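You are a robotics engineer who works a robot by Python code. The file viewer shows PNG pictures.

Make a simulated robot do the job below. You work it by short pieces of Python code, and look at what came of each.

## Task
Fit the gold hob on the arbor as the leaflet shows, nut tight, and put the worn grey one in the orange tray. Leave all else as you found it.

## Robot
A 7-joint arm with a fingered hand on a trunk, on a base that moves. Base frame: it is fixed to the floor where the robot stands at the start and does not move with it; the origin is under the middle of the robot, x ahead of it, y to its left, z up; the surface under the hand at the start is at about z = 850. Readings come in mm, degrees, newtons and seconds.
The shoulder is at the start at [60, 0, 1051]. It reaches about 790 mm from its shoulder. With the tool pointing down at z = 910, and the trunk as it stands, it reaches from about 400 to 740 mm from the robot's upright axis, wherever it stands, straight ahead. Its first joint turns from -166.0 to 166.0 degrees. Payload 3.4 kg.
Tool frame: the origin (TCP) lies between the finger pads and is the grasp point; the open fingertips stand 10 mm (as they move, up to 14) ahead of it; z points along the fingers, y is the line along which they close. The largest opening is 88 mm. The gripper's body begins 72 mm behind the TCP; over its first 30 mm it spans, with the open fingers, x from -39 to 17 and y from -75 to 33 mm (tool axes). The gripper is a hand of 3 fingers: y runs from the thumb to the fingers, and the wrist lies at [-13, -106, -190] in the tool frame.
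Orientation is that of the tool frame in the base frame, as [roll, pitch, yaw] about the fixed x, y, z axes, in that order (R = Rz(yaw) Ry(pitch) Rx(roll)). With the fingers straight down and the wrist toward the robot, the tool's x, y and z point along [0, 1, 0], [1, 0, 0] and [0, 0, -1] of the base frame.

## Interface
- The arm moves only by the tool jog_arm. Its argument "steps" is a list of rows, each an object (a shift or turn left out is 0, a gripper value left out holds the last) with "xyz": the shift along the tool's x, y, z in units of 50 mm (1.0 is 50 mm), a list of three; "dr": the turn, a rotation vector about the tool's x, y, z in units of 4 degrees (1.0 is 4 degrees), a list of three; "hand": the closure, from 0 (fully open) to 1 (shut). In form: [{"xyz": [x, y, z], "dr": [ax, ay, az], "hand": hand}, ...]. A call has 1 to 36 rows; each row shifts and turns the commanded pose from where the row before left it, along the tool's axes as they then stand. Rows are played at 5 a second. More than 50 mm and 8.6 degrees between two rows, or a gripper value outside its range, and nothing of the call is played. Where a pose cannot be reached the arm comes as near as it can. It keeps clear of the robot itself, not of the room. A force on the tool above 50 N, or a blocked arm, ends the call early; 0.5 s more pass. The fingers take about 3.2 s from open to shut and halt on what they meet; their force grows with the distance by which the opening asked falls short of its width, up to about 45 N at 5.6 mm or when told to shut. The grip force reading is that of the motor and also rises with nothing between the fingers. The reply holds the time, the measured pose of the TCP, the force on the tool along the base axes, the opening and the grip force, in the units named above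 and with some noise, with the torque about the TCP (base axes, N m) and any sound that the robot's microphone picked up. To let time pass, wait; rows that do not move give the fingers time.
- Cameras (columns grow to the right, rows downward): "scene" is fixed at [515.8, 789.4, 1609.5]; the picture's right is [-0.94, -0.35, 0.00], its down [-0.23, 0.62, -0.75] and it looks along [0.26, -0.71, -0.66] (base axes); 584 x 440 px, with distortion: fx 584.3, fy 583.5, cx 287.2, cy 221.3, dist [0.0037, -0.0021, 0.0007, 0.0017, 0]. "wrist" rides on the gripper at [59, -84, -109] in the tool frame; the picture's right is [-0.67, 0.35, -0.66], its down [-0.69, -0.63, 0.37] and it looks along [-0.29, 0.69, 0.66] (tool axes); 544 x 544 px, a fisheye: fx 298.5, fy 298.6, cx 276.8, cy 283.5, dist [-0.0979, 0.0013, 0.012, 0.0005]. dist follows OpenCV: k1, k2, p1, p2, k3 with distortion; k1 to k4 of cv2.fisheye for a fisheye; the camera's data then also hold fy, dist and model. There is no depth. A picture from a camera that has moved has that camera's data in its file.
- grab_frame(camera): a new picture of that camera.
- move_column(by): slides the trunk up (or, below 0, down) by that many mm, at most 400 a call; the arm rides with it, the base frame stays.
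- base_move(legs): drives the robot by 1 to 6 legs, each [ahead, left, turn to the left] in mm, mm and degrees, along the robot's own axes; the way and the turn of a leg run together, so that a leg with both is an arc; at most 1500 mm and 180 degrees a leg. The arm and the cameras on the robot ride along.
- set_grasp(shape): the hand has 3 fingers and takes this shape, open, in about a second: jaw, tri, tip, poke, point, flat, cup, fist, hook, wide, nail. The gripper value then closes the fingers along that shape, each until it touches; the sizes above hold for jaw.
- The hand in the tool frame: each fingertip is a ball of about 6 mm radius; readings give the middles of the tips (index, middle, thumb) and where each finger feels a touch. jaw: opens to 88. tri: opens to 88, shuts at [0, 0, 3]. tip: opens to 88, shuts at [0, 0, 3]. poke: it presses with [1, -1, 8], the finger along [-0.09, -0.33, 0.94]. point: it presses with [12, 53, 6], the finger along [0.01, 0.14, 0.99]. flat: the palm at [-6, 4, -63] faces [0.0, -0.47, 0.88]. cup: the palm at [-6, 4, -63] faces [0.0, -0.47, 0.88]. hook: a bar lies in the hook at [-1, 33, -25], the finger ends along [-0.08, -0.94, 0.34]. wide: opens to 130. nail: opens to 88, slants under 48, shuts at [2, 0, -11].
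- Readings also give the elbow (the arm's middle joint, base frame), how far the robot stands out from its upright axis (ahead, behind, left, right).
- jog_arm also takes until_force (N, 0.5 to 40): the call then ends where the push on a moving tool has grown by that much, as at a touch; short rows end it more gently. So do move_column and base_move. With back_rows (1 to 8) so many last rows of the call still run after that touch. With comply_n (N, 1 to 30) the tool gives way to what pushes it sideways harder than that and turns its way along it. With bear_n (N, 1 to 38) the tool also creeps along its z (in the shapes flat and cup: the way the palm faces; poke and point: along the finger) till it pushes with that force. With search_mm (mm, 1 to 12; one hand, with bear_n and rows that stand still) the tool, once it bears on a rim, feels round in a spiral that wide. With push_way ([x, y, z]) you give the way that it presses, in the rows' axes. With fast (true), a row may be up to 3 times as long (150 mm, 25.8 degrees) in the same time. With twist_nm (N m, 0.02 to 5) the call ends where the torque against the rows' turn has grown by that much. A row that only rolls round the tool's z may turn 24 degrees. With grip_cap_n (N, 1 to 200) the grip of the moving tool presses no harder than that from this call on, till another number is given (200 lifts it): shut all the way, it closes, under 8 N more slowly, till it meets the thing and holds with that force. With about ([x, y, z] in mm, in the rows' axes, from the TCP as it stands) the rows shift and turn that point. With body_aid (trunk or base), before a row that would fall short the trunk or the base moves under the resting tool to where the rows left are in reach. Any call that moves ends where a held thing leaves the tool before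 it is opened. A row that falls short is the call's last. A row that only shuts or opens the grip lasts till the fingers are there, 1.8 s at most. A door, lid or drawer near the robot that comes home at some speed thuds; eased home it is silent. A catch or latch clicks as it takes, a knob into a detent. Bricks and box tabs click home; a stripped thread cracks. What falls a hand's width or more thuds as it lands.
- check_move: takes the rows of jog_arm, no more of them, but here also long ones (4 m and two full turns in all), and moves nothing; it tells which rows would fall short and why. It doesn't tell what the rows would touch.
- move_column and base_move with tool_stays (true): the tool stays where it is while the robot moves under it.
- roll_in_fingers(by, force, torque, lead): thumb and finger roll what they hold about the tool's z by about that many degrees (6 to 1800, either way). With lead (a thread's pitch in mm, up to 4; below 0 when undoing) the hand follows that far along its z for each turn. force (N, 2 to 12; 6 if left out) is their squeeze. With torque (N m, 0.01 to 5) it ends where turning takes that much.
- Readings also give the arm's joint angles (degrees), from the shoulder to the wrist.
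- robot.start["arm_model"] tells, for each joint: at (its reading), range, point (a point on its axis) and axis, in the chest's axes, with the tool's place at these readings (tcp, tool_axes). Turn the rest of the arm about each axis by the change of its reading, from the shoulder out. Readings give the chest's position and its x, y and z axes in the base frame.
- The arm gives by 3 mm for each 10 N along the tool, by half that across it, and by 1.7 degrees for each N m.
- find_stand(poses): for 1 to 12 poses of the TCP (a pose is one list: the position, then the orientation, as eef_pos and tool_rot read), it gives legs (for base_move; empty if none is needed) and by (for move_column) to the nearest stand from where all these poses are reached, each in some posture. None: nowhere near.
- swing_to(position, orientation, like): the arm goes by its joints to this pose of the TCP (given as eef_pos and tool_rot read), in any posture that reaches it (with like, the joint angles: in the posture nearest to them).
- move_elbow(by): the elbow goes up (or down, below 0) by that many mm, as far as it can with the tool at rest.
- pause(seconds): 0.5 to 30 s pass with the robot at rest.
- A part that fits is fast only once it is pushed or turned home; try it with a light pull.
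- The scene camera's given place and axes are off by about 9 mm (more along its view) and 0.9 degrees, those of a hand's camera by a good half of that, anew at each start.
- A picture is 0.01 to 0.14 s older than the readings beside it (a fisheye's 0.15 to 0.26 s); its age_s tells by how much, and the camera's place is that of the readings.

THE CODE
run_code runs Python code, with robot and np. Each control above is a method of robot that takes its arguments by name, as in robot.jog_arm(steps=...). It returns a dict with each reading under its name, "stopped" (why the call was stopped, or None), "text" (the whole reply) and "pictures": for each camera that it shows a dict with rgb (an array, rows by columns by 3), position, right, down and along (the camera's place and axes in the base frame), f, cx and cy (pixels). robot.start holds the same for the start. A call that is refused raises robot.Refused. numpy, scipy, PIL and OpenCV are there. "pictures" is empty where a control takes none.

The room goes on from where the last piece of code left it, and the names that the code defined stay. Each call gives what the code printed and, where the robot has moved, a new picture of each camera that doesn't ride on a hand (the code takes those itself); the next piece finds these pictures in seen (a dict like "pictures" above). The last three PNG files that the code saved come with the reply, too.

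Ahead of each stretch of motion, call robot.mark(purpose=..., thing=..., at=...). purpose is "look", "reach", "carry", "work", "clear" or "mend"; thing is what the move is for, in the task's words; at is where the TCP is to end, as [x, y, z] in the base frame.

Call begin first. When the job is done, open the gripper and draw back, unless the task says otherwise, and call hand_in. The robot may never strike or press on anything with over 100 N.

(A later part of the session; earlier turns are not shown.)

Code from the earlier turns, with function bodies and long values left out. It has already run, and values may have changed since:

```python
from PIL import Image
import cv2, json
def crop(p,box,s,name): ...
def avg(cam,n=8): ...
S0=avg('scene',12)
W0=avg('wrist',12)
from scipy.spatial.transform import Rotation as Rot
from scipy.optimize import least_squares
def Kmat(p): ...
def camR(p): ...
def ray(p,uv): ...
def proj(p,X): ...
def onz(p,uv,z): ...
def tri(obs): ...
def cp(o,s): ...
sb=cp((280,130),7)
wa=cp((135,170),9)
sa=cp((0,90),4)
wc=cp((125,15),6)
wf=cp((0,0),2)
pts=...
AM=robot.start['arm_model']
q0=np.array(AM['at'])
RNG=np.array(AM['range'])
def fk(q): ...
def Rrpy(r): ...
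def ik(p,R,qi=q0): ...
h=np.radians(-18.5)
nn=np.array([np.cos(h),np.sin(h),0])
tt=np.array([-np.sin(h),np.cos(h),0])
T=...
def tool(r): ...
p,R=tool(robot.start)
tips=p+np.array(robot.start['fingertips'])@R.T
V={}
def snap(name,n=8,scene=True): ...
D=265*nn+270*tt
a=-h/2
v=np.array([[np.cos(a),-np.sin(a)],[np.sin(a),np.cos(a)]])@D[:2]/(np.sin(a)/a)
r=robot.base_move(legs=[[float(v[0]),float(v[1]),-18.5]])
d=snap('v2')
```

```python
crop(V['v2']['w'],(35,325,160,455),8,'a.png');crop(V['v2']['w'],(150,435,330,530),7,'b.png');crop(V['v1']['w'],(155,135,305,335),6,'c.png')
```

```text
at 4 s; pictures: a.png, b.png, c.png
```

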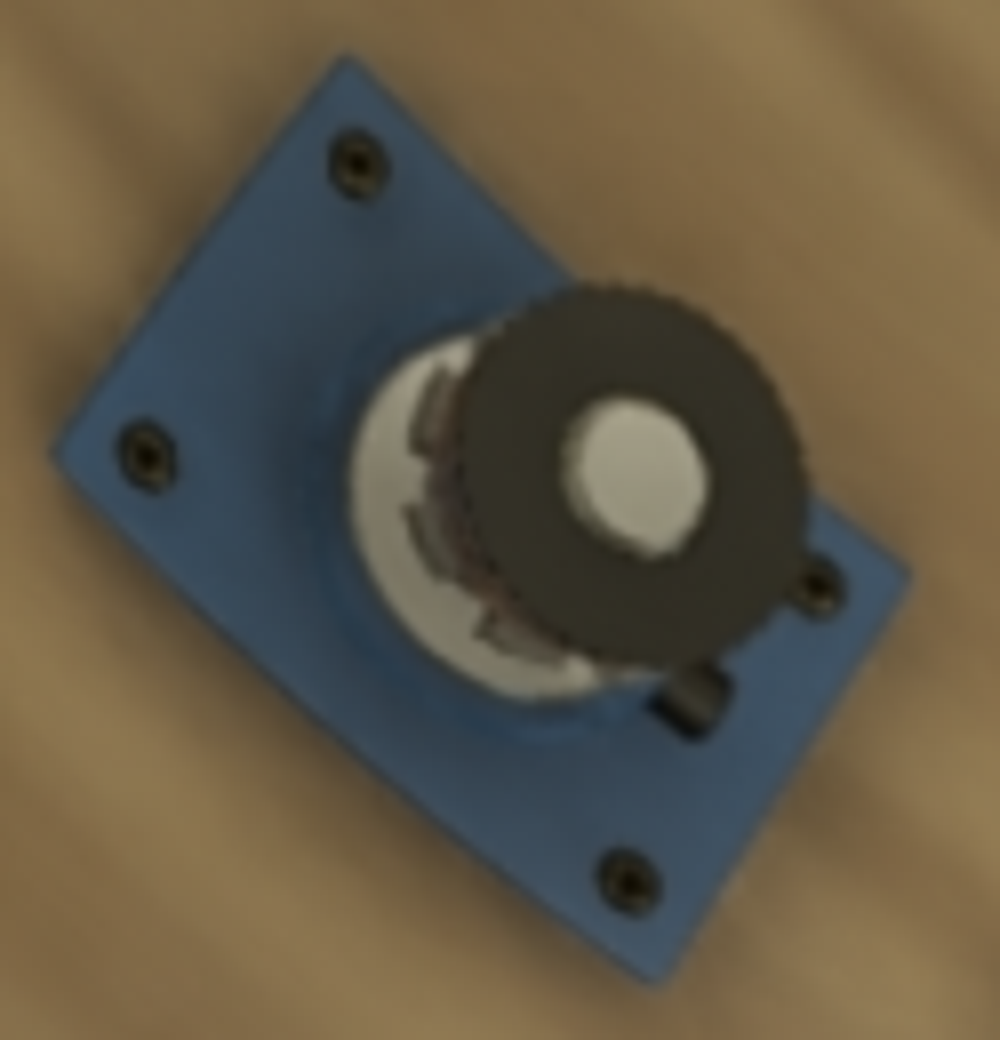

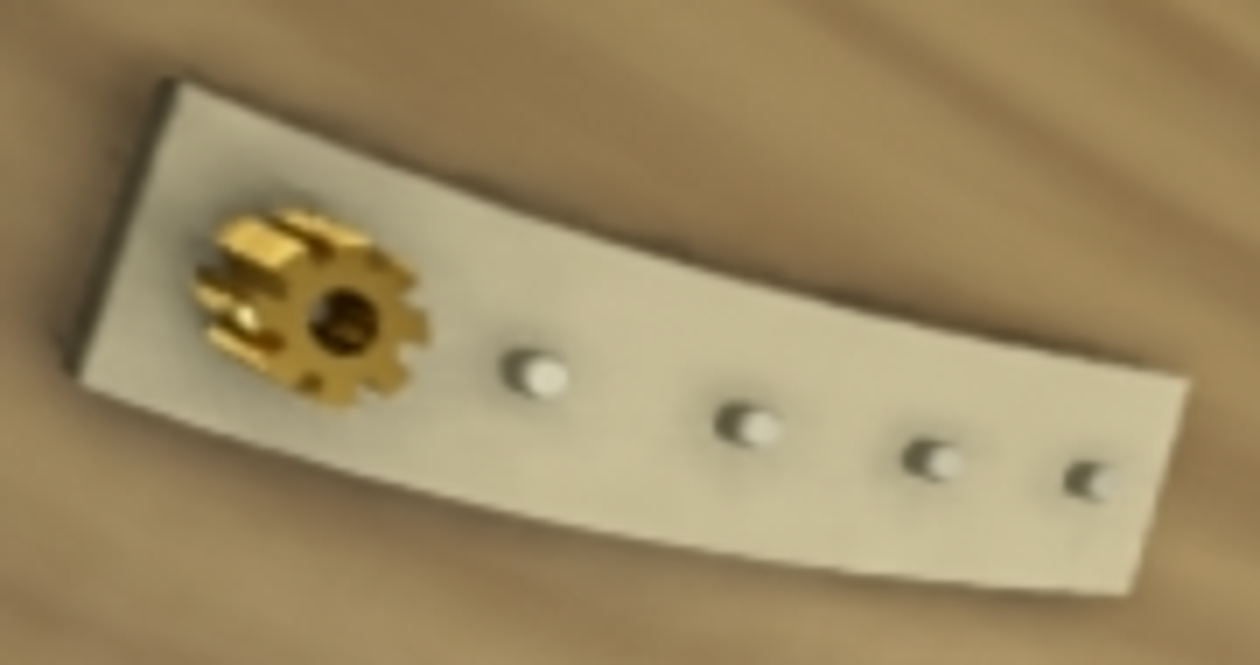

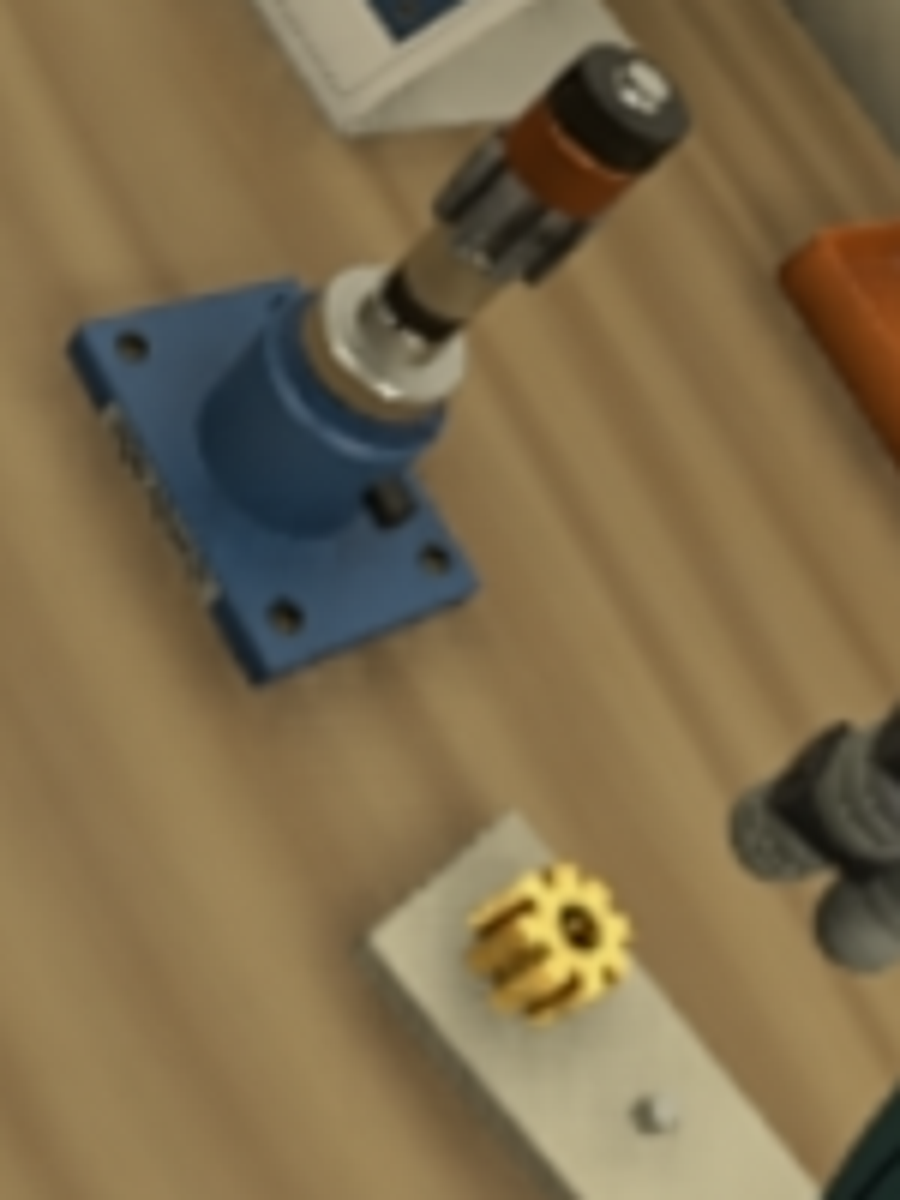

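```python
crop(V['v2']['s'],(270,80,380,230),8,'a.png');crop(V['v2']['w'],(60,50,310,300),5,'b.png');crop(V['v1']['w'],(135,0,355,235),5,'c.png')
```

```text
at 4 s; pictures: a.png, b.png, c.png
```

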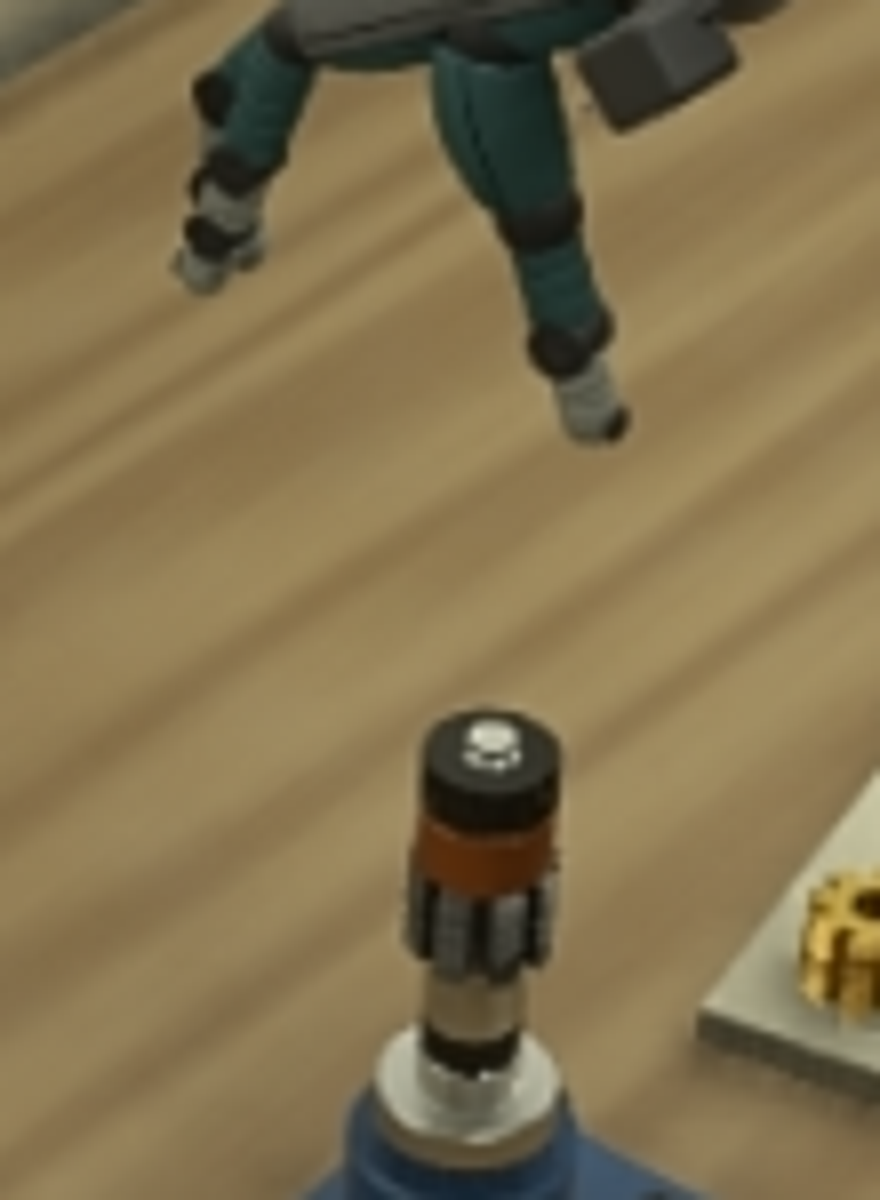

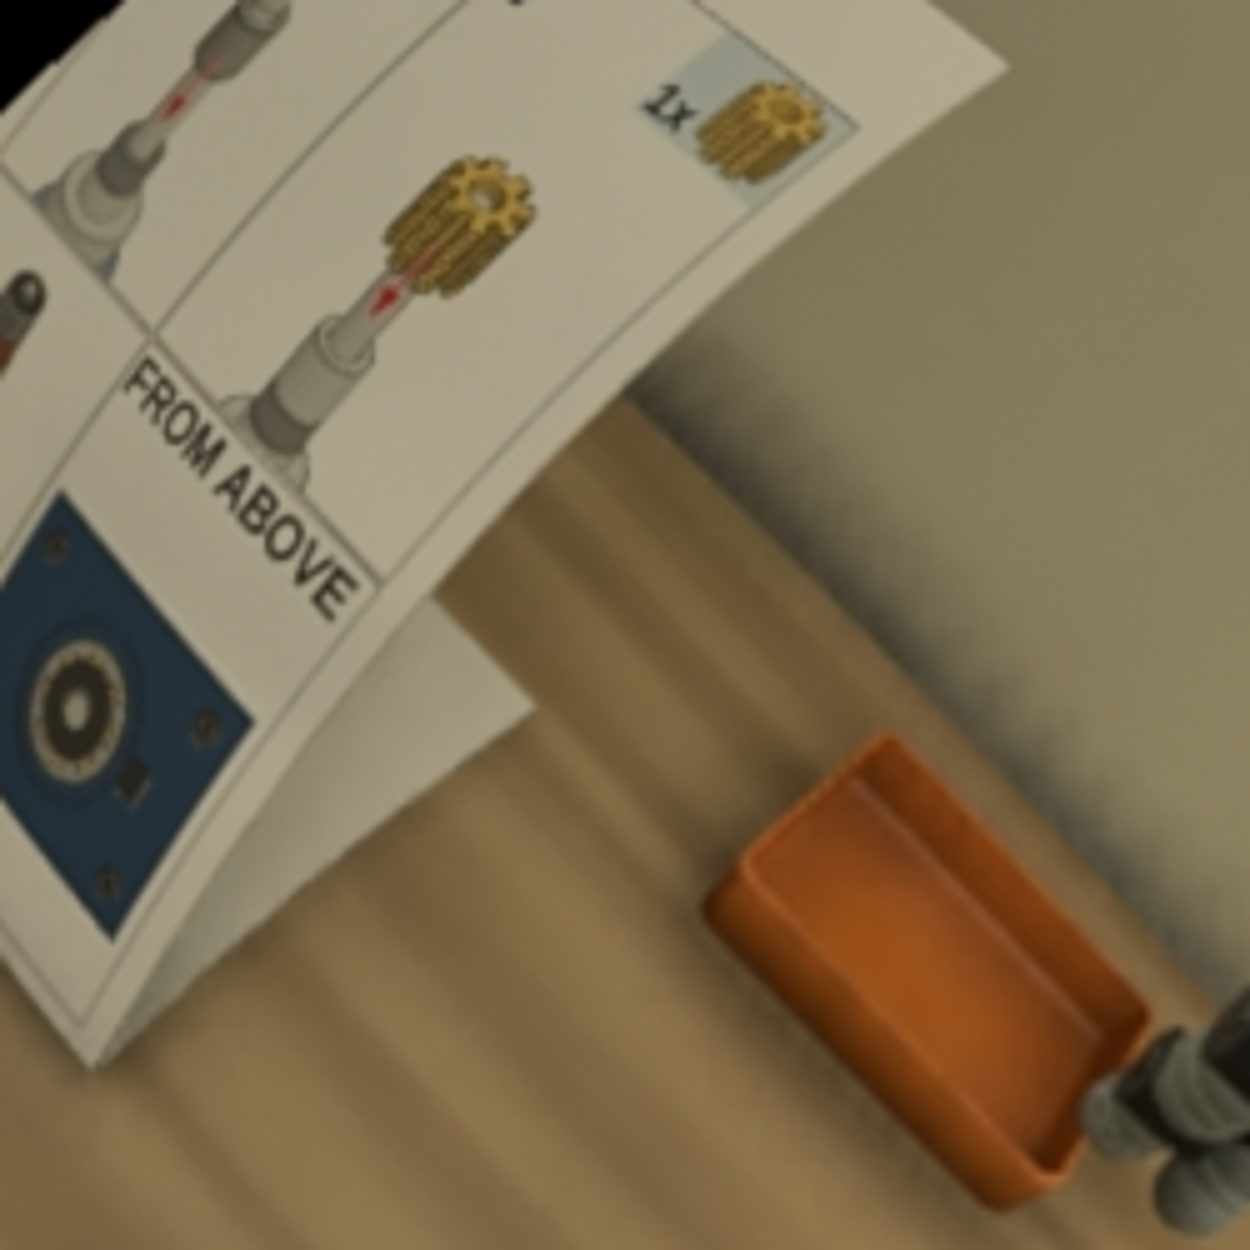

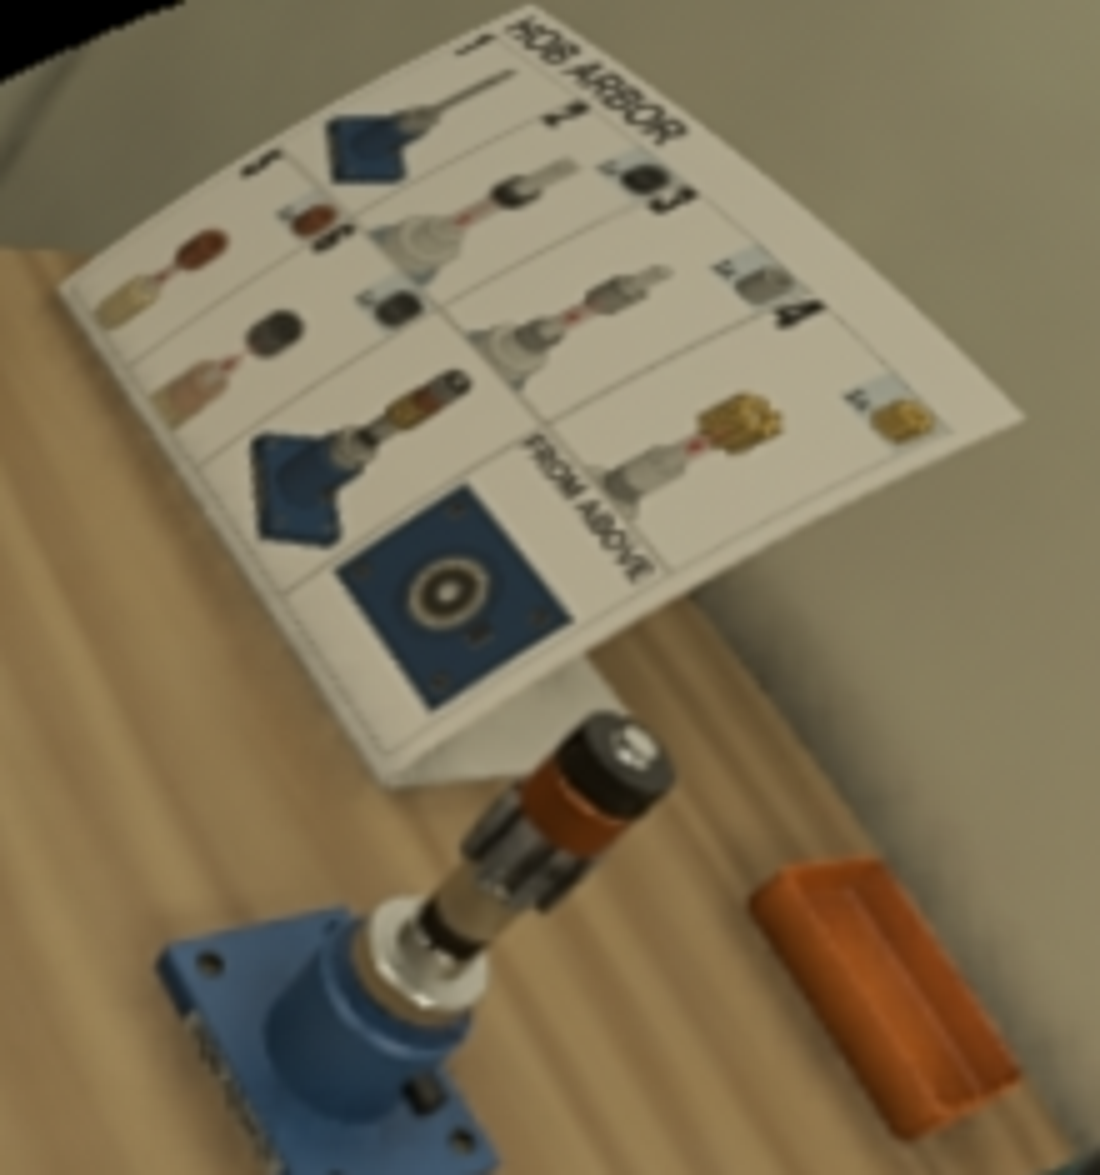

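```python
a2=cp((35,325),8); b2=cp((150,435),7); c1=cp((155,135),6); s2=cp((270,80),8); l2=cp((60,50),5); l1=cp((135,0),5); s0=cp((440,0),8); f0=cp((190,220),5)
OBS=[]
for k,(a,b) in pts.items():
    OBS.append(('S',k,a))
    if k!='h1': OBS.append(('v0',k,b))
OBS+=[('S','p3',sb(884,221)),('S','p4',sb(941,141)),('S','bc4',sb(881,85)),('v0','h4',wa(596,743)),('S','lc',sa(840,584)),('v0','lc',wc(458,786)),('v0','leafK',wc(722,951)),
('v2','top',a2(643,474)),('v2','h1',a2(359,164)),('v2','h2',a2(147,456)),('v2','h3',a2(629,882)),('v2','h4',a2(816,585)),
('v2','gold',b2(344,322)),('v2','p1',b2(547,377)),('v2','p2',b2(761,428)),('v2','p3',b2(944,462)),('v2','p4',b2(1102,483)),('v2','bc1',b2(182,79)),('v2','bc2',b2(79,381)),('v2','bc3',b2(1130,596)),('v2','bc4',b2(1192,379)),
('v2','leafTR',l2(1010,67)),('v2','leafBR',l2(92,1070)),('v2','lc',l2(77,712)),('v2','leafK',l2(539,708)),
('v1','top',c1(649,79)),('v1','h2',c1(131,345)),('v1','h3',c1(285,615)),('v1','h4',c1(435,558)),('v1','gold',c1(579,927)),('v1','p1',c1(663,1111)),('v1','bc1',c1(516,811)),('v1','bc2',c1(369,938)),
('v1','leafTR',l1(1026,416)),('v1','leafBR',l1(387,787)),('v1','leafBL',l1(58,288)),('v1','lc',l1(448,593))]
FT=[('S','v0',0,s0(291,763)),('S','v0',2,s0(836,838)),('S','v2',0,s2(203,268)),('S','v2',2,s2(591,415)),('W','v0',0,f0(474,269)),('W','v0',1,f0(545,345)),('W','v0',2,f0(152,978))]
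def corr(p,x,fs=0,dv=np.zeros(6)):
    R=camR(p); q=dict(p); q['position']=p['position']+R@x[:3]+dv[:3]
    R=Rot.from_rotvec(np.radians(dv[3:])).as_matrix()@R@Rot.from_rotvec(np.radians(x[3:6])).as_matrix()
    q['right'],q['down'],q['along']=R.T; q['f']=p['f']*(1+fs/100); q['fy']=p['fy']*(1+fs/100); return q
def BA(ftw=1.0,show=True):
    global CW,CS,P,DV
    names=sorted({o[1] for o in OBS}); views=sorted({o[0] for o in OBS}-{'S'})
    X0=[tri([(S0 if v=='S' else V[v]['w'],uv) for v,k,uv in OBS if k==n])[0] for n in names]
    x0=np.r_[np.zeros(14+6*len(views)),np.ravel(X0)]
    def un(x):
        dv={v:x[14+6*i:20+6*i] for i,v in enumerate(views)}
        C={v:corr(V[v]['w'],x[:6],x[6],dv[v]) for v in views}; C['S']=corr(S0,x[7:13],x[13])
        return C,dict(zip(names,x[14+6*len(views):].reshape(-1,3))),dv
    def f(x):
        C,P,dv=un(x); r=[]
        for v,k,uv in OBS: r+=list((proj(C[v],P[k])[0]-uv)/.3)
        for c,v,i,uv in FT:
            l=V[v]['last']; p,R=tool(l); X=p+R@np.array(l['fingertips'][i])
            r+=list((proj(C['S'] if c=='S' else corr(V[v]['w'],x[:6],x[6]),X)[0]-uv)/(.6 if c=='S' else 1.5)*ftw)
        r+=list(x[:14]/[4,4,4,.5,.5,.5,.3,7,7,10,.9,.9,.9,.3])
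        for v in views: r+=list(dv[v]/[.4,.4,.4,.05,.05,.05])
        for g in (['h1','h2','h3','h4'],['p1','p2','p3','p4'],['bc1','bc2','bc3','bc4']):
            z=np.array([P[k][2] for k in g]); r+=list((z-z.mean())/.15)
        r+=list((np.mean([P[k][:2] for k in ['h1','h2','h3','h4']],0)-P['top'][:2])/.3)
        r+=[(P['leafBL'][2]-P['leafBR'][2])/.5]
        return np.array(r)
    s=least_squares(f,x0,loss='soft_l1',f_scale=2); C,P,DV=un(s.x); CW=s.x[:7]; CS=s.x[7:14]
    sd=np.sqrt(np.diag(np.linalg.inv(s.jac.T@s.jac)))
    print('CW',CW,sd[:7]); print('CS',CS); n=2*len(OBS); print('rms px',np.sqrt(np.mean(s.fun[:n]**2))*.3,'ft',s.fun[n:n+2*len(FT)]/ftw)
    if show:
        for k in names: print(k,P[k])
        print(DV)
BA(0.001,False); print(P['top']); BA()
def cw(v): return corr(V[v]['w'],CW[:6],CW[6],DV.get(v,np.zeros(6)))
def cs(v): return corr(V[v]['s'],CS[:6],CS[6])
```

```text
CW [-0.48  2.14 -3.58 -0.51  0.01  0.77  0.04] [3.32 3.07 3.68 0.13 0.12 0.15 0.16]
CS [-0.34  2.28  5.17 -0.84  0.7   0.21  0.01]
rms px 0.21875350989365516 ft [  2.08 -10.33   3.38 -10.97  -2.1   -5.75  -1.18  -6.93   6.51  -3.11   6.59  -3.4    8.96   0.43]
[ 708.29   19.28 1007.81]
CW [ 5.75 -0.67 -8.27 -0.5  -0.04  0.68 -0.06] [0.57 0.66 1.32 0.11 0.1  0.12 0.15]
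CS [-1.33 -5.91 -3.21 -0.96  0.73  0.01  0.01]
rms px 0.22600564975284002 ft [ 0.44 -0.54  0.53 -0.63 -1.17  1.4  -1.01  0.68 -0.09  0.17 -0.05 -0.43  1.21  0.47]
bc1 [678.18 -88.61 862.04]
bc2 [616.38 -77.39 862.12]
bc3 [ 569.43 -331.1   862.13]
bc4 [ 631.28 -342.83  862.11]
gold [ 641.69 -111.17  888.04]
h1 [749.49  49.8  864.69]
h2 [696.78  68.48 864.69]
h3 [668.48 -12.09 864.69]
h4 [720.86 -30.42 864.68]
lc [888.65 136.32 911.65]
leafBL [978.34 485.32 855.73]
leafBR [840.37  90.03 855.89]
leafK [1021.74   27.91  853.21]
leafTR [ 979.89   41.91 1115.9 ]
p1 [ 632.67 -160.4   870.94]
p2 [ 623.98 -208.91  870.95]
p3 [ 614.95 -257.9   870.94]
p4 [ 606.24 -306.27  870.95]
top [ 708.68   18.73 1015.77]
{'v0': array([-0.34, -0.3 , -0.01,  0.01,  0.03, -0.05]), 'v1': array([ 0.17,  0.01,  0.22, -0.01, -0.03, -0.  ]), 'v2': array([ 0.25,  0.47, -0.26,  0.01, -0.01,  0.05])}
at 4 s; pictures: none, as the robot has not moved
```

```python
from PIL import ImageDraw
def side(p,c,zr,w=25,s=10):
    # rectified view on the vertical plane through c, facing the camera
    d=np.array(c[:2])-p['position'][:2]; d/=np.linalg.norm(d); e=np.array([d[1],-d[0]])
    us=np.arange(-w,w,1/s); zs=np.arange(zr[1],zr[0],-1/s); U,Z=np.meshgrid(us,zs)
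    X=np.c_[c[0]+U.ravel()*e[0],c[1]+U.ravel()*e[1],Z.ravel()]
    uv=proj(p,X).astype(np.float32).reshape(*U.shape,2)
    im=Image.fromarray(np.clip(cv2.remap(p['rgb'].astype(np.float32),uv[...,0],uv[...,1],cv2.INTER_CUBIC)*1.4,0,255).astype(np.uint8))
    dr=ImageDraw.Draw(im)
    for z in range(int(zr[0]),int(zr[1])):
        if z%5==0: dr.line([(w*s-6,(zr[1]-z)*s),(w*s+6,(zr[1]-z)*s)],fill='cyan'); dr.text((2,(zr[1]-z)*s-5),str(z),fill='white')
    return im
def topv(p,c,w=22,s=12,g=1.5,rad=(),ex=None,ey=None):
    ex=np.array([1.,0,0]) if ex is None else ex; ey=np.array([0,1.,0]) if ey is None else ey
    us=np.arange(-w,w,1/s); U,Y=np.meshgrid(us,-us)
    X=np.array(c)+U.reshape(-1,1)*ex+Y.reshape(-1,1)*ey
    uv=proj(p,X).astype(np.float32).reshape(*U.shape,2)
    im=Image.fromarray(np.clip(cv2.remap(p['rgb'].astype(np.float32),uv[...,0],uv[...,1],cv2.INTER_CUBIC)*g,0,255).astype(np.uint8)); dr=ImageDraw.Draw(im)
    for r in rad:
        for a in np.radians(np.arange(0,360,10)): x,y=(w+r*np.cos(a))*s,(w+r*np.sin(a))*s; dr.ellipse([x-1,y-1,x+1,y+1],fill='cyan')
    dr.line([(w*s-5,w*s),(w*s+5,w*s)],fill='red');dr.line([(w*s,w*s-5),(w*s,w*s+5)],fill='red')
    return im
def hcat(ims,name):
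    o=Image.new('RGB',(sum(i.width for i in ims),max(i.height for i in ims)));x=0
    for i in ims:o.paste(i,(x,0));x+=i.width
    o.save(name)
A=P['top'].copy()
def front(p,c,r):
    d=np.array(c[:2])-p['position'][:2]; return np.array(c[:2])-r*d/np.linalg.norm(d)
hcat([side(p,front(p,A,15),(930,1045)) for p in (cs('v2'),cw('v0'),cw('v1'))],'a.png')
hcat([topv(cw('v2'),A-[0,0,3],rad=(5,15)),topv(cw('v2'),P['gold'],rad=(6,17),g=1.1),topv(cw('v2'),P['p1'],rad=(4,),g=1.1)],'b.png')
```

```text
at 4 s; pictures: a.png, b.png
```

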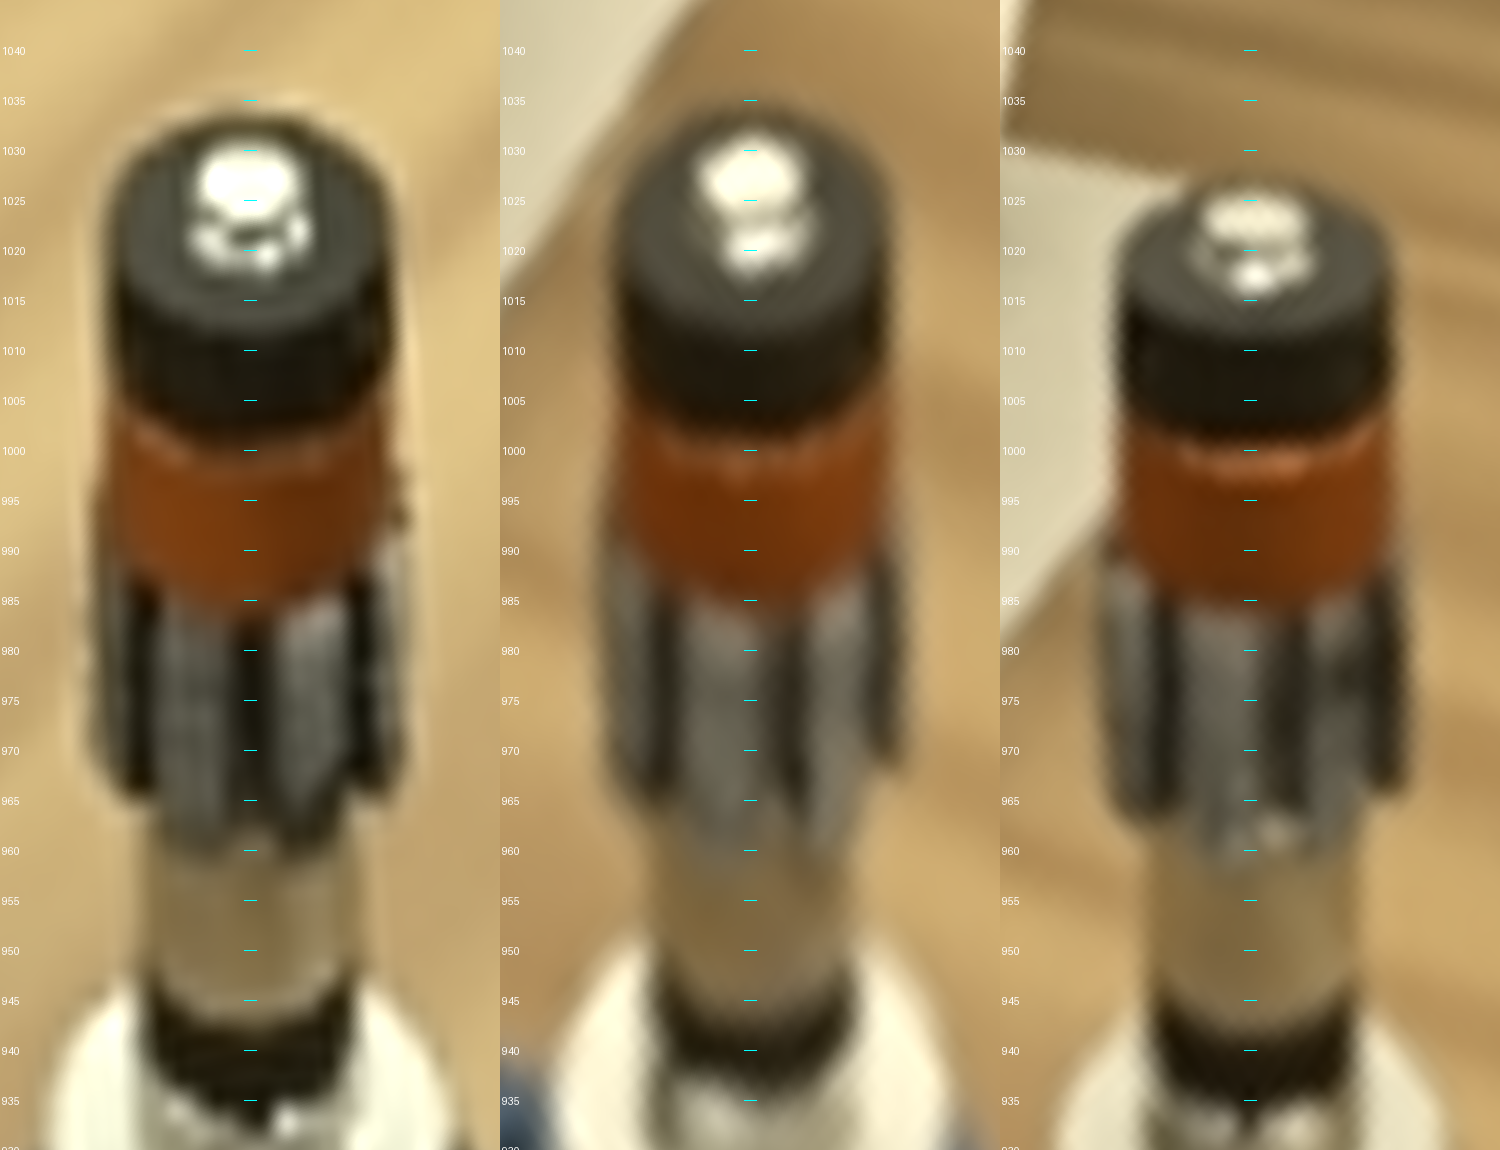

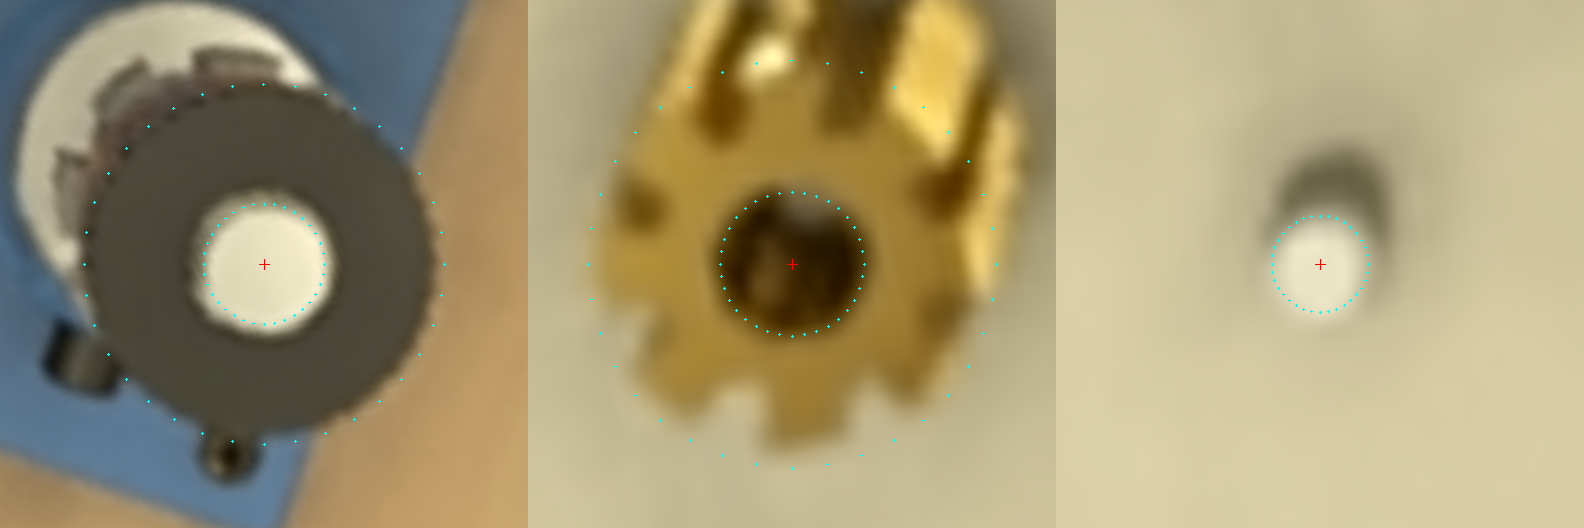

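```python
R0=Rrpy([180,0,71.5]); EX,EY=R0[:,0],R0[:,1]
L=r; CMD=[np.array(r['eef_pos']),R0.copy()]
def show(r):
    skip=('elbow','trunk','robot x','stands','chest','shape')
    print(' | '.join(l for l in r['text'].split('\n') if not l.startswith(skip)))
def upd(r,pr=True):
    global L; L=r
    if pr: show(r)
    return r
def rows_for(ps,Rs,hands):
    p,R=CMD; rows=[]
    for q,Q,hd in zip(ps,Rs,hands):
        row={'xyz':[float(x) for x in R.T@(q-p)/50],'dr':[float(x) for x in np.degrees(Rot.from_matrix(R.T@Q).as_rotvec())/4]}
        if hd is not None: row['hand']=float(hd)
        rows.append(row); p,R=q,Q
    return rows
def path(way,step=30,blend=20,nmin=3):
    W=[CMD[0]]+[np.array(w,float) for w in way]; Q=[W[0]]
    for a,b,c in zip(W,W[1:],W[2:]):
        l1,l2=np.linalg.norm(a-b),np.linalg.norm(c-b); s=b+(a-b)/l1*min(blend,l1/2); e=b+(c-b)/l2*min(blend,l2/2)
        Q+=[(1-t)**2*s+2*t*(1-t)*b+t*t*e for t in np.linspace(0,1,12)]
    Q=np.array(Q+[W[-1]]); S=np.r_[0,np.cumsum(np.linalg.norm(np.diff(Q,axis=0),axis=1)+1e-9)]
    n=max(nmin,int(np.ceil(S[-1]*1.5/step))); t=np.arange(1,n+1)/n; s=(3*t*t-2*t**3)*S[-1]
    return np.array([np.interp(s,S,Q[:,i]) for i in range(3)]).T
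def go(way,R=None,hand=None,step=30,blend=20,nmin=3,still=0,check=False,**kw):
    global CMD
    ps=list(path(way,step,blend,nmin)); n=len(ps); R=CMD[1] if R is None else R
    rv=Rot.from_matrix(CMD[1].T@R).as_rotvec(); t=np.arange(1,n+1)/n
    Rs=[CMD[1]@Rot.from_rotvec(rv*s).as_matrix() for s in 3*t*t-2*t**3]
    ps+=[ps[-1]]*still; Rs+=[R]*still
    rows=rows_for(ps,Rs,[hand]*len(ps))
    if check: print(len(rows),robot.check_move(steps=rows)['text']); return
    r=upd(robot.jog_arm(steps=rows,**kw)); CMD=[ps[-1].copy(),R]
    if r['stopped'] or 'bear_n' in kw or 'comply_n' in kw: CMD[0]=np.array(r['eef_pos'])
    return r
def shot(name,n=8):
    d=snap(name,n); d['last']=L; d['cmd']=[CMD[0].copy(),CMD[1].copy()]; return d
def hw(w): return 1-w/88
robot.mark(purpose='reach',thing='nut on the arbor',at=[708.7,18.7,1008])
upd(robot.set_grasp(shape='tip'))
go([[A[0],A[1],1045],[A[0],A[1],1030]],hand=hw(48),step=16,still=2)
shot('v3'); crop(V['v3']['w'],(130,240,360,470),5,'a.png'); crop(V['v3']['s'],(280,110,390,230),9,'b.png')
```

```text
time: 5.1 | eef_pos: [752.1, -39.2, 1070.7] | tool_rot: [179.9, -0.1, 71.5] | ft_force: [0.1, -0.1, 0.0] | ft_torque: [0.02, 0.05, -0.01] | grip_width: 88.1 | finger_force: 0.1 | fingertips: [[-0.4, 49.2, 2.6], [-8.3, -2.5, -38.2], [0.1, -49.9, 0.8]] | joint angles: [11.7, -8.6, -3.3, 98.1, 10.4, 54.8, -18.4]
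time: 8.1 | eef_pos: [709.3, 17.6, 1030.1] | tool_rot: [179.9, -0.1, 71.5] | ft_force: [-0.7, 1.1, -0.2] | mean force: [-0.33, -0.13, -0.13] | ft_torque: [0.01, 0.01, -0.02] | grip_width: 47.0 | finger_force: 0.0 | fingertips: [[0.2, 30.0, 2.6], [-7.2, -3.4, -38.7], [-0.3, -30.6, 3.3]] | joint angles: [10.6, -23.7, 0.6, 118.9, 8.3, 48.5, -13.3] | joints allow a turn about the tool's z of: [120.0, -120.0]
at 8 s; pictures: scene, a.png, b.png
```

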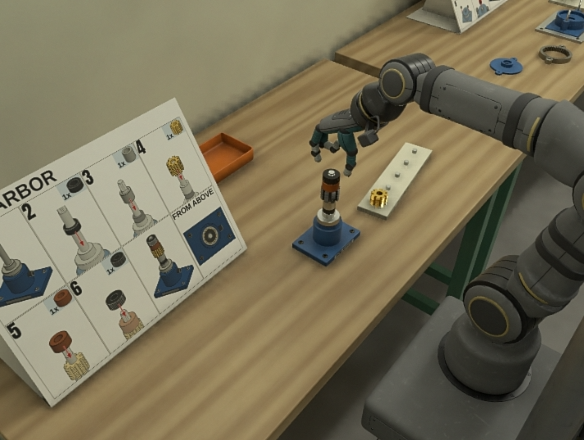

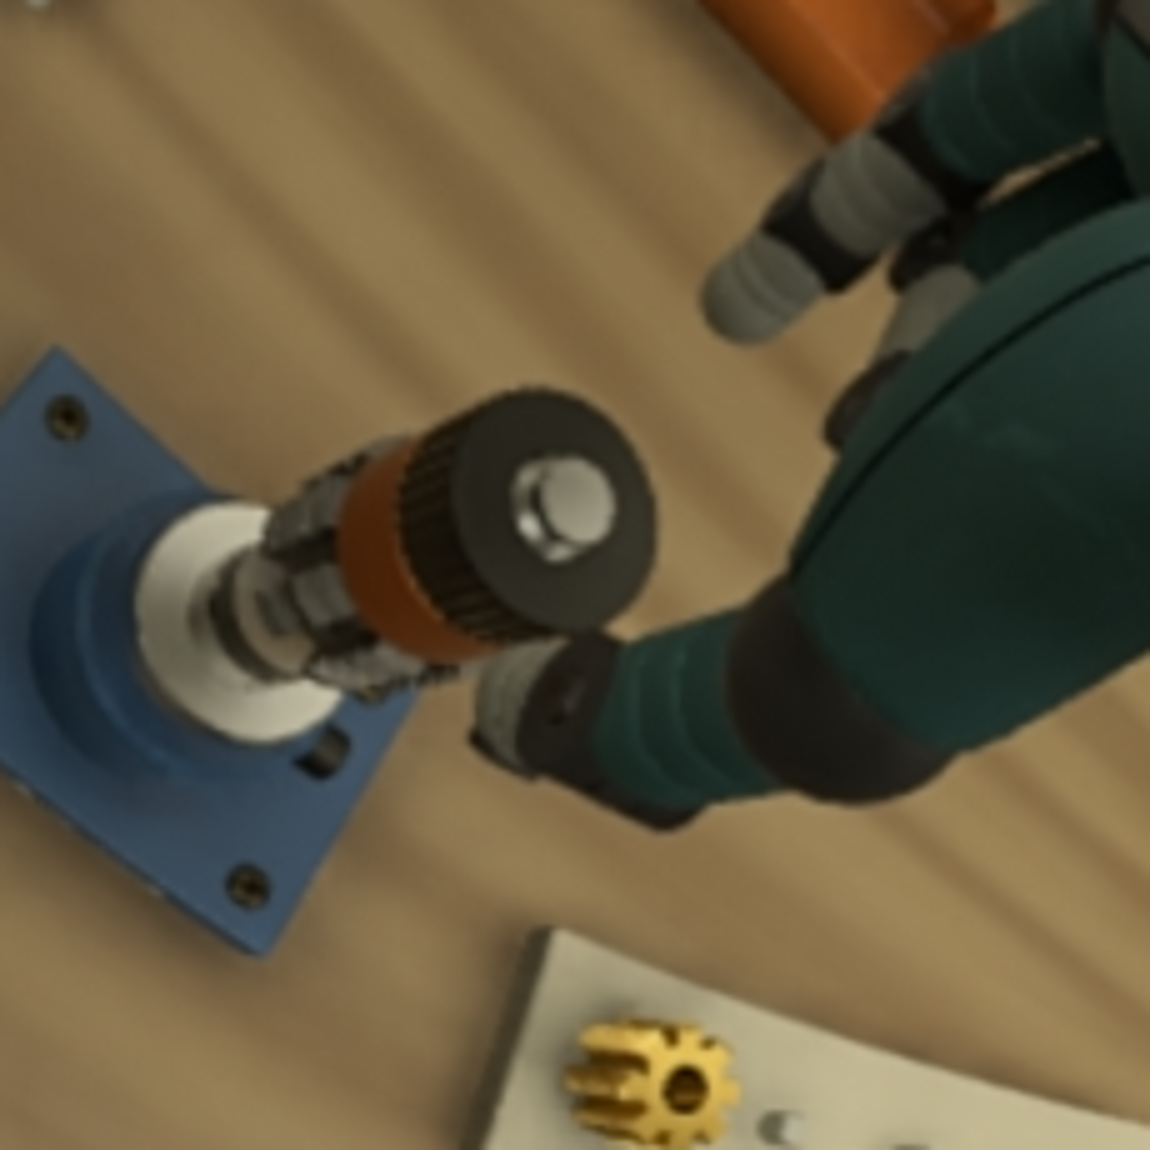

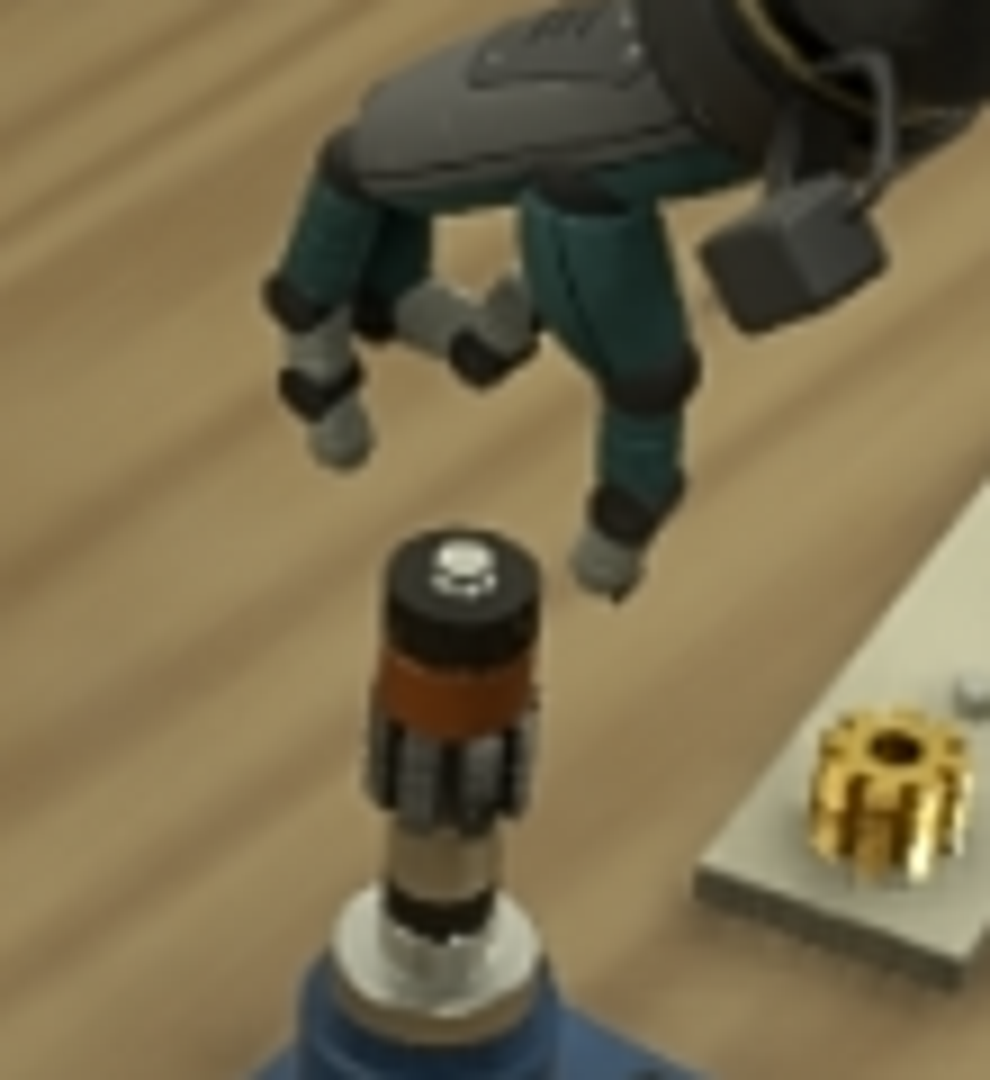

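```python
a3=cp((130,240),5); s3=cp((280,110),9)
OBS+=[('v3','top',a3(578,501)),('v3','h1',a3(67,417)),('v3','h3',a3(248,886)),('v3','gold',a3(686,1089)),('v3','p1',a3(790,1129)),('v3','bc1',a3(555,927))]
FT+=[('S','v3',0,s3(341,439)),('S','v3',2,s3(606,566)),('W','v3',0,a3(747,297))]
BA()
def over(p,box,s,name,l=None,circ=(),g=1.3,tr=6.5):
    im=Image.fromarray(np.clip(p['rgb']*g,0,255).astype(np.uint8)).crop(box); im=im.resize((im.width*s,im.height*s),Image.BICUBIC); dr=ImageDraw.Draw(im)
    def dots(X,c):
        for u,v in (proj(p,X)+.5-box[:2])*s: dr.ellipse([u-1.2,v-1.2,u+1.2,v+1.2],fill=c)
    an=np.radians(np.arange(0,360,10))[:,None]
    if l is not None:
        q,R=tool(l)
        for t in l['fingertips']:
            X=q+R@np.array(t); d=X-p['position']; e1=np.cross(d,[0,0,1]);e1/=np.linalg.norm(e1);e2=np.cross(d,e1);e2/=np.linalg.norm(e2)
            dots(X+tr*(np.cos(an[::2])*e1+np.sin(an[::2])*e2),'red')
    for c,r in circ: dots(np.array(c)+r*(np.cos(an)*[1,0,0]+np.sin(an)*[0,1,0]),'cyan')
    im.save(name); return im
A=P['top'].copy()
def ax(z): return np.array([A[0],A[1],z])
C=[(A,4.8),(ax(1011.5),14.5),(ax(1000),14.5),(ax(983),14.5)]
over(cw('v3'),(180,260,320,420),7,'a.png',L,C);over(cs('v3'),(300,140,365,210),14,'b.png',L,C)
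```

```text
CW [ 5.87 -0.94 -8.99 -0.52 -0.03  0.63 -0.04] [0.51 0.58 1.27 0.1  0.1  0.11 0.15]
CS [-1.12 -5.34 -4.65 -0.95  0.68 -0.   -0.01]
rms px 0.22267804116894152 ft [ 0.49 -0.63  0.41 -0.76 -0.6   1.28 -0.59  0.5  -0.25  0.4  -0.25 -0.23  1.15  0.28 -0.24  0.56  0.2   0.02  0.41 -0.64]
bc1 [678.56 -88.56 861.41]
bc2 [616.71 -77.42 861.49]
bc3 [ 569.83 -331.83  861.5 ]
bc4 [ 631.85 -343.5   861.47]
gold [ 642.25 -111.3   887.36]
h1 [750.03  50.   864.14]
h2 [697.16  68.86 864.14]
h3 [668.96 -11.91 864.13]
h4 [721.36 -30.25 864.13]
lc [889.34 136.91 911.23]
leafBL [979.03 486.5  855.07]
leafBR [841.07  90.47 855.27]
leafK [1023.25   28.35  852.25]
leafTR [ 980.67   42.44 1115.93]
p1 [ 633.28 -160.64  870.03]
p2 [ 624.44 -209.46  870.06]
p3 [ 615.38 -258.66  870.05]
p4 [ 606.69 -307.19  870.05]
top [ 709.07   19.01 1015.64]
{'v0': array([-0.33, -0.25, -0.02,  0.02,  0.03, -0.05]), 'v1': array([ 0.13,  0.04,  0.12,  0.  , -0.02, -0.  ]), 'v2': array([ 0.77,  0.47, -0.75,  0.03, -0.04,  0.07]), 'v3': array([-0.46, -0.1 ,  0.44, -0.05,  0.04, -0.02])}
at 8 s; pictures: a.png, b.png
```

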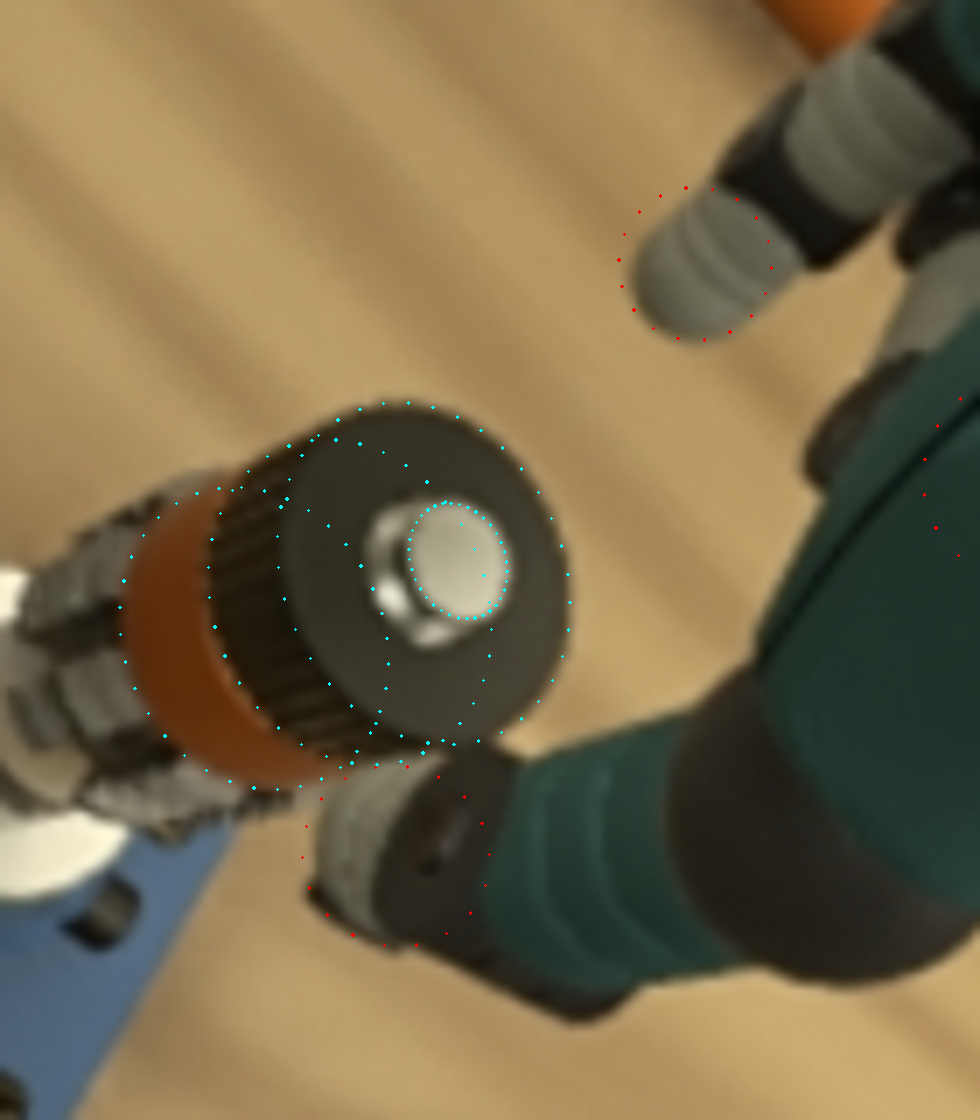

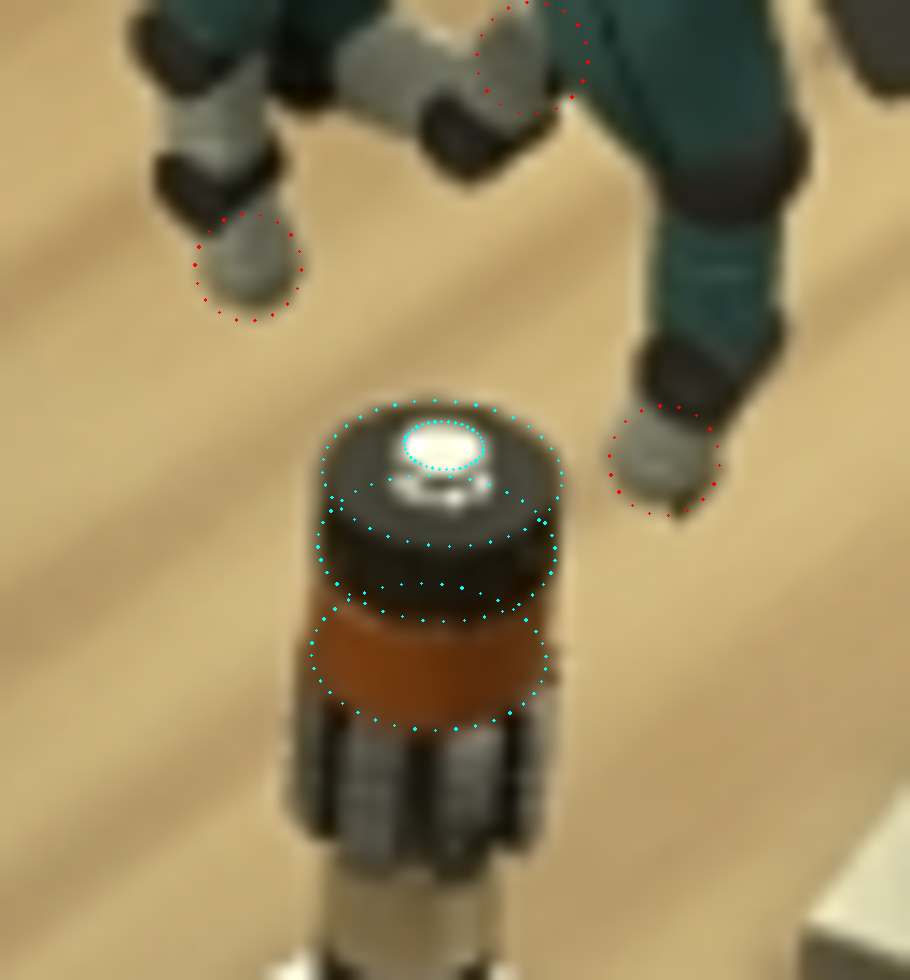

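```python
CMD[0]=np.array([709.0,17.7,1030.1])
go([ax(1008.5)],hand=hw(38),step=10,still=2)
shot('v4')
robot.mark(purpose='work',thing='nut: undo it',at=list(ax(1012)))
upd(robot.roll_in_fingers(by=-360,lead=-1.75,force=8))
shot('v5')
hcat([over(cw(v),(220,270,330,400),7,'a.png',V[v]['last'],C) for v in ('v4','v5')],'a.png')
hcat([over(cs(v),(300,150,365,210),12,'b.png',V[v]['last'],C) for v in ('v4','v5')],'b.png')
```

```text
time: 9.3 | eef_pos: [708.2, 19.1, 1007.8] | tool_rot: [179.9, -0.1, 71.5] | ft_force: [0.0, 0.3, 0.0] | mean force: [-0.07, -0.37, -0.53] | ft_torque: [0.05, 0.0, 0.02] | grip_width: 35.9 | finger_force: 0.1 | fingertips: [[0.2, 24.7, 3.3], [-7.2, -3.4, -38.7], [0.6, -25.4, 3.3]] | joint angles: [10.2, -23.6, 0.6, 122.7, 8.6, 44.5, -13.7] | joints allow a turn about the tool's z of: [130.0, -130.0]
time: 42.3 | eef_pos: [709.6, 19.5, 1008.9] | tool_rot: [179.9, 0.2, 71.5] | ft_force: [-0.4, -0.5, -0.5] | mean force: [0.06, 0.11, -0.23] | ft_torque: [0.04, 0.02, -0.01] | grip_width: 32.7 | finger_force: 0.0 | fingertips: [[-0.4, 24.3, 3.3], [-6.8, -3.1, -41.2], [0.6, -25.4, 3.3]] | joint angles: [5.8, -23.7, -2.5, 122.5, 5.5, 44.7, -11.1] | fingers rolled: -360.0 | strokes: 4
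at 42 s; pictures: scene, a.png, b.png
```

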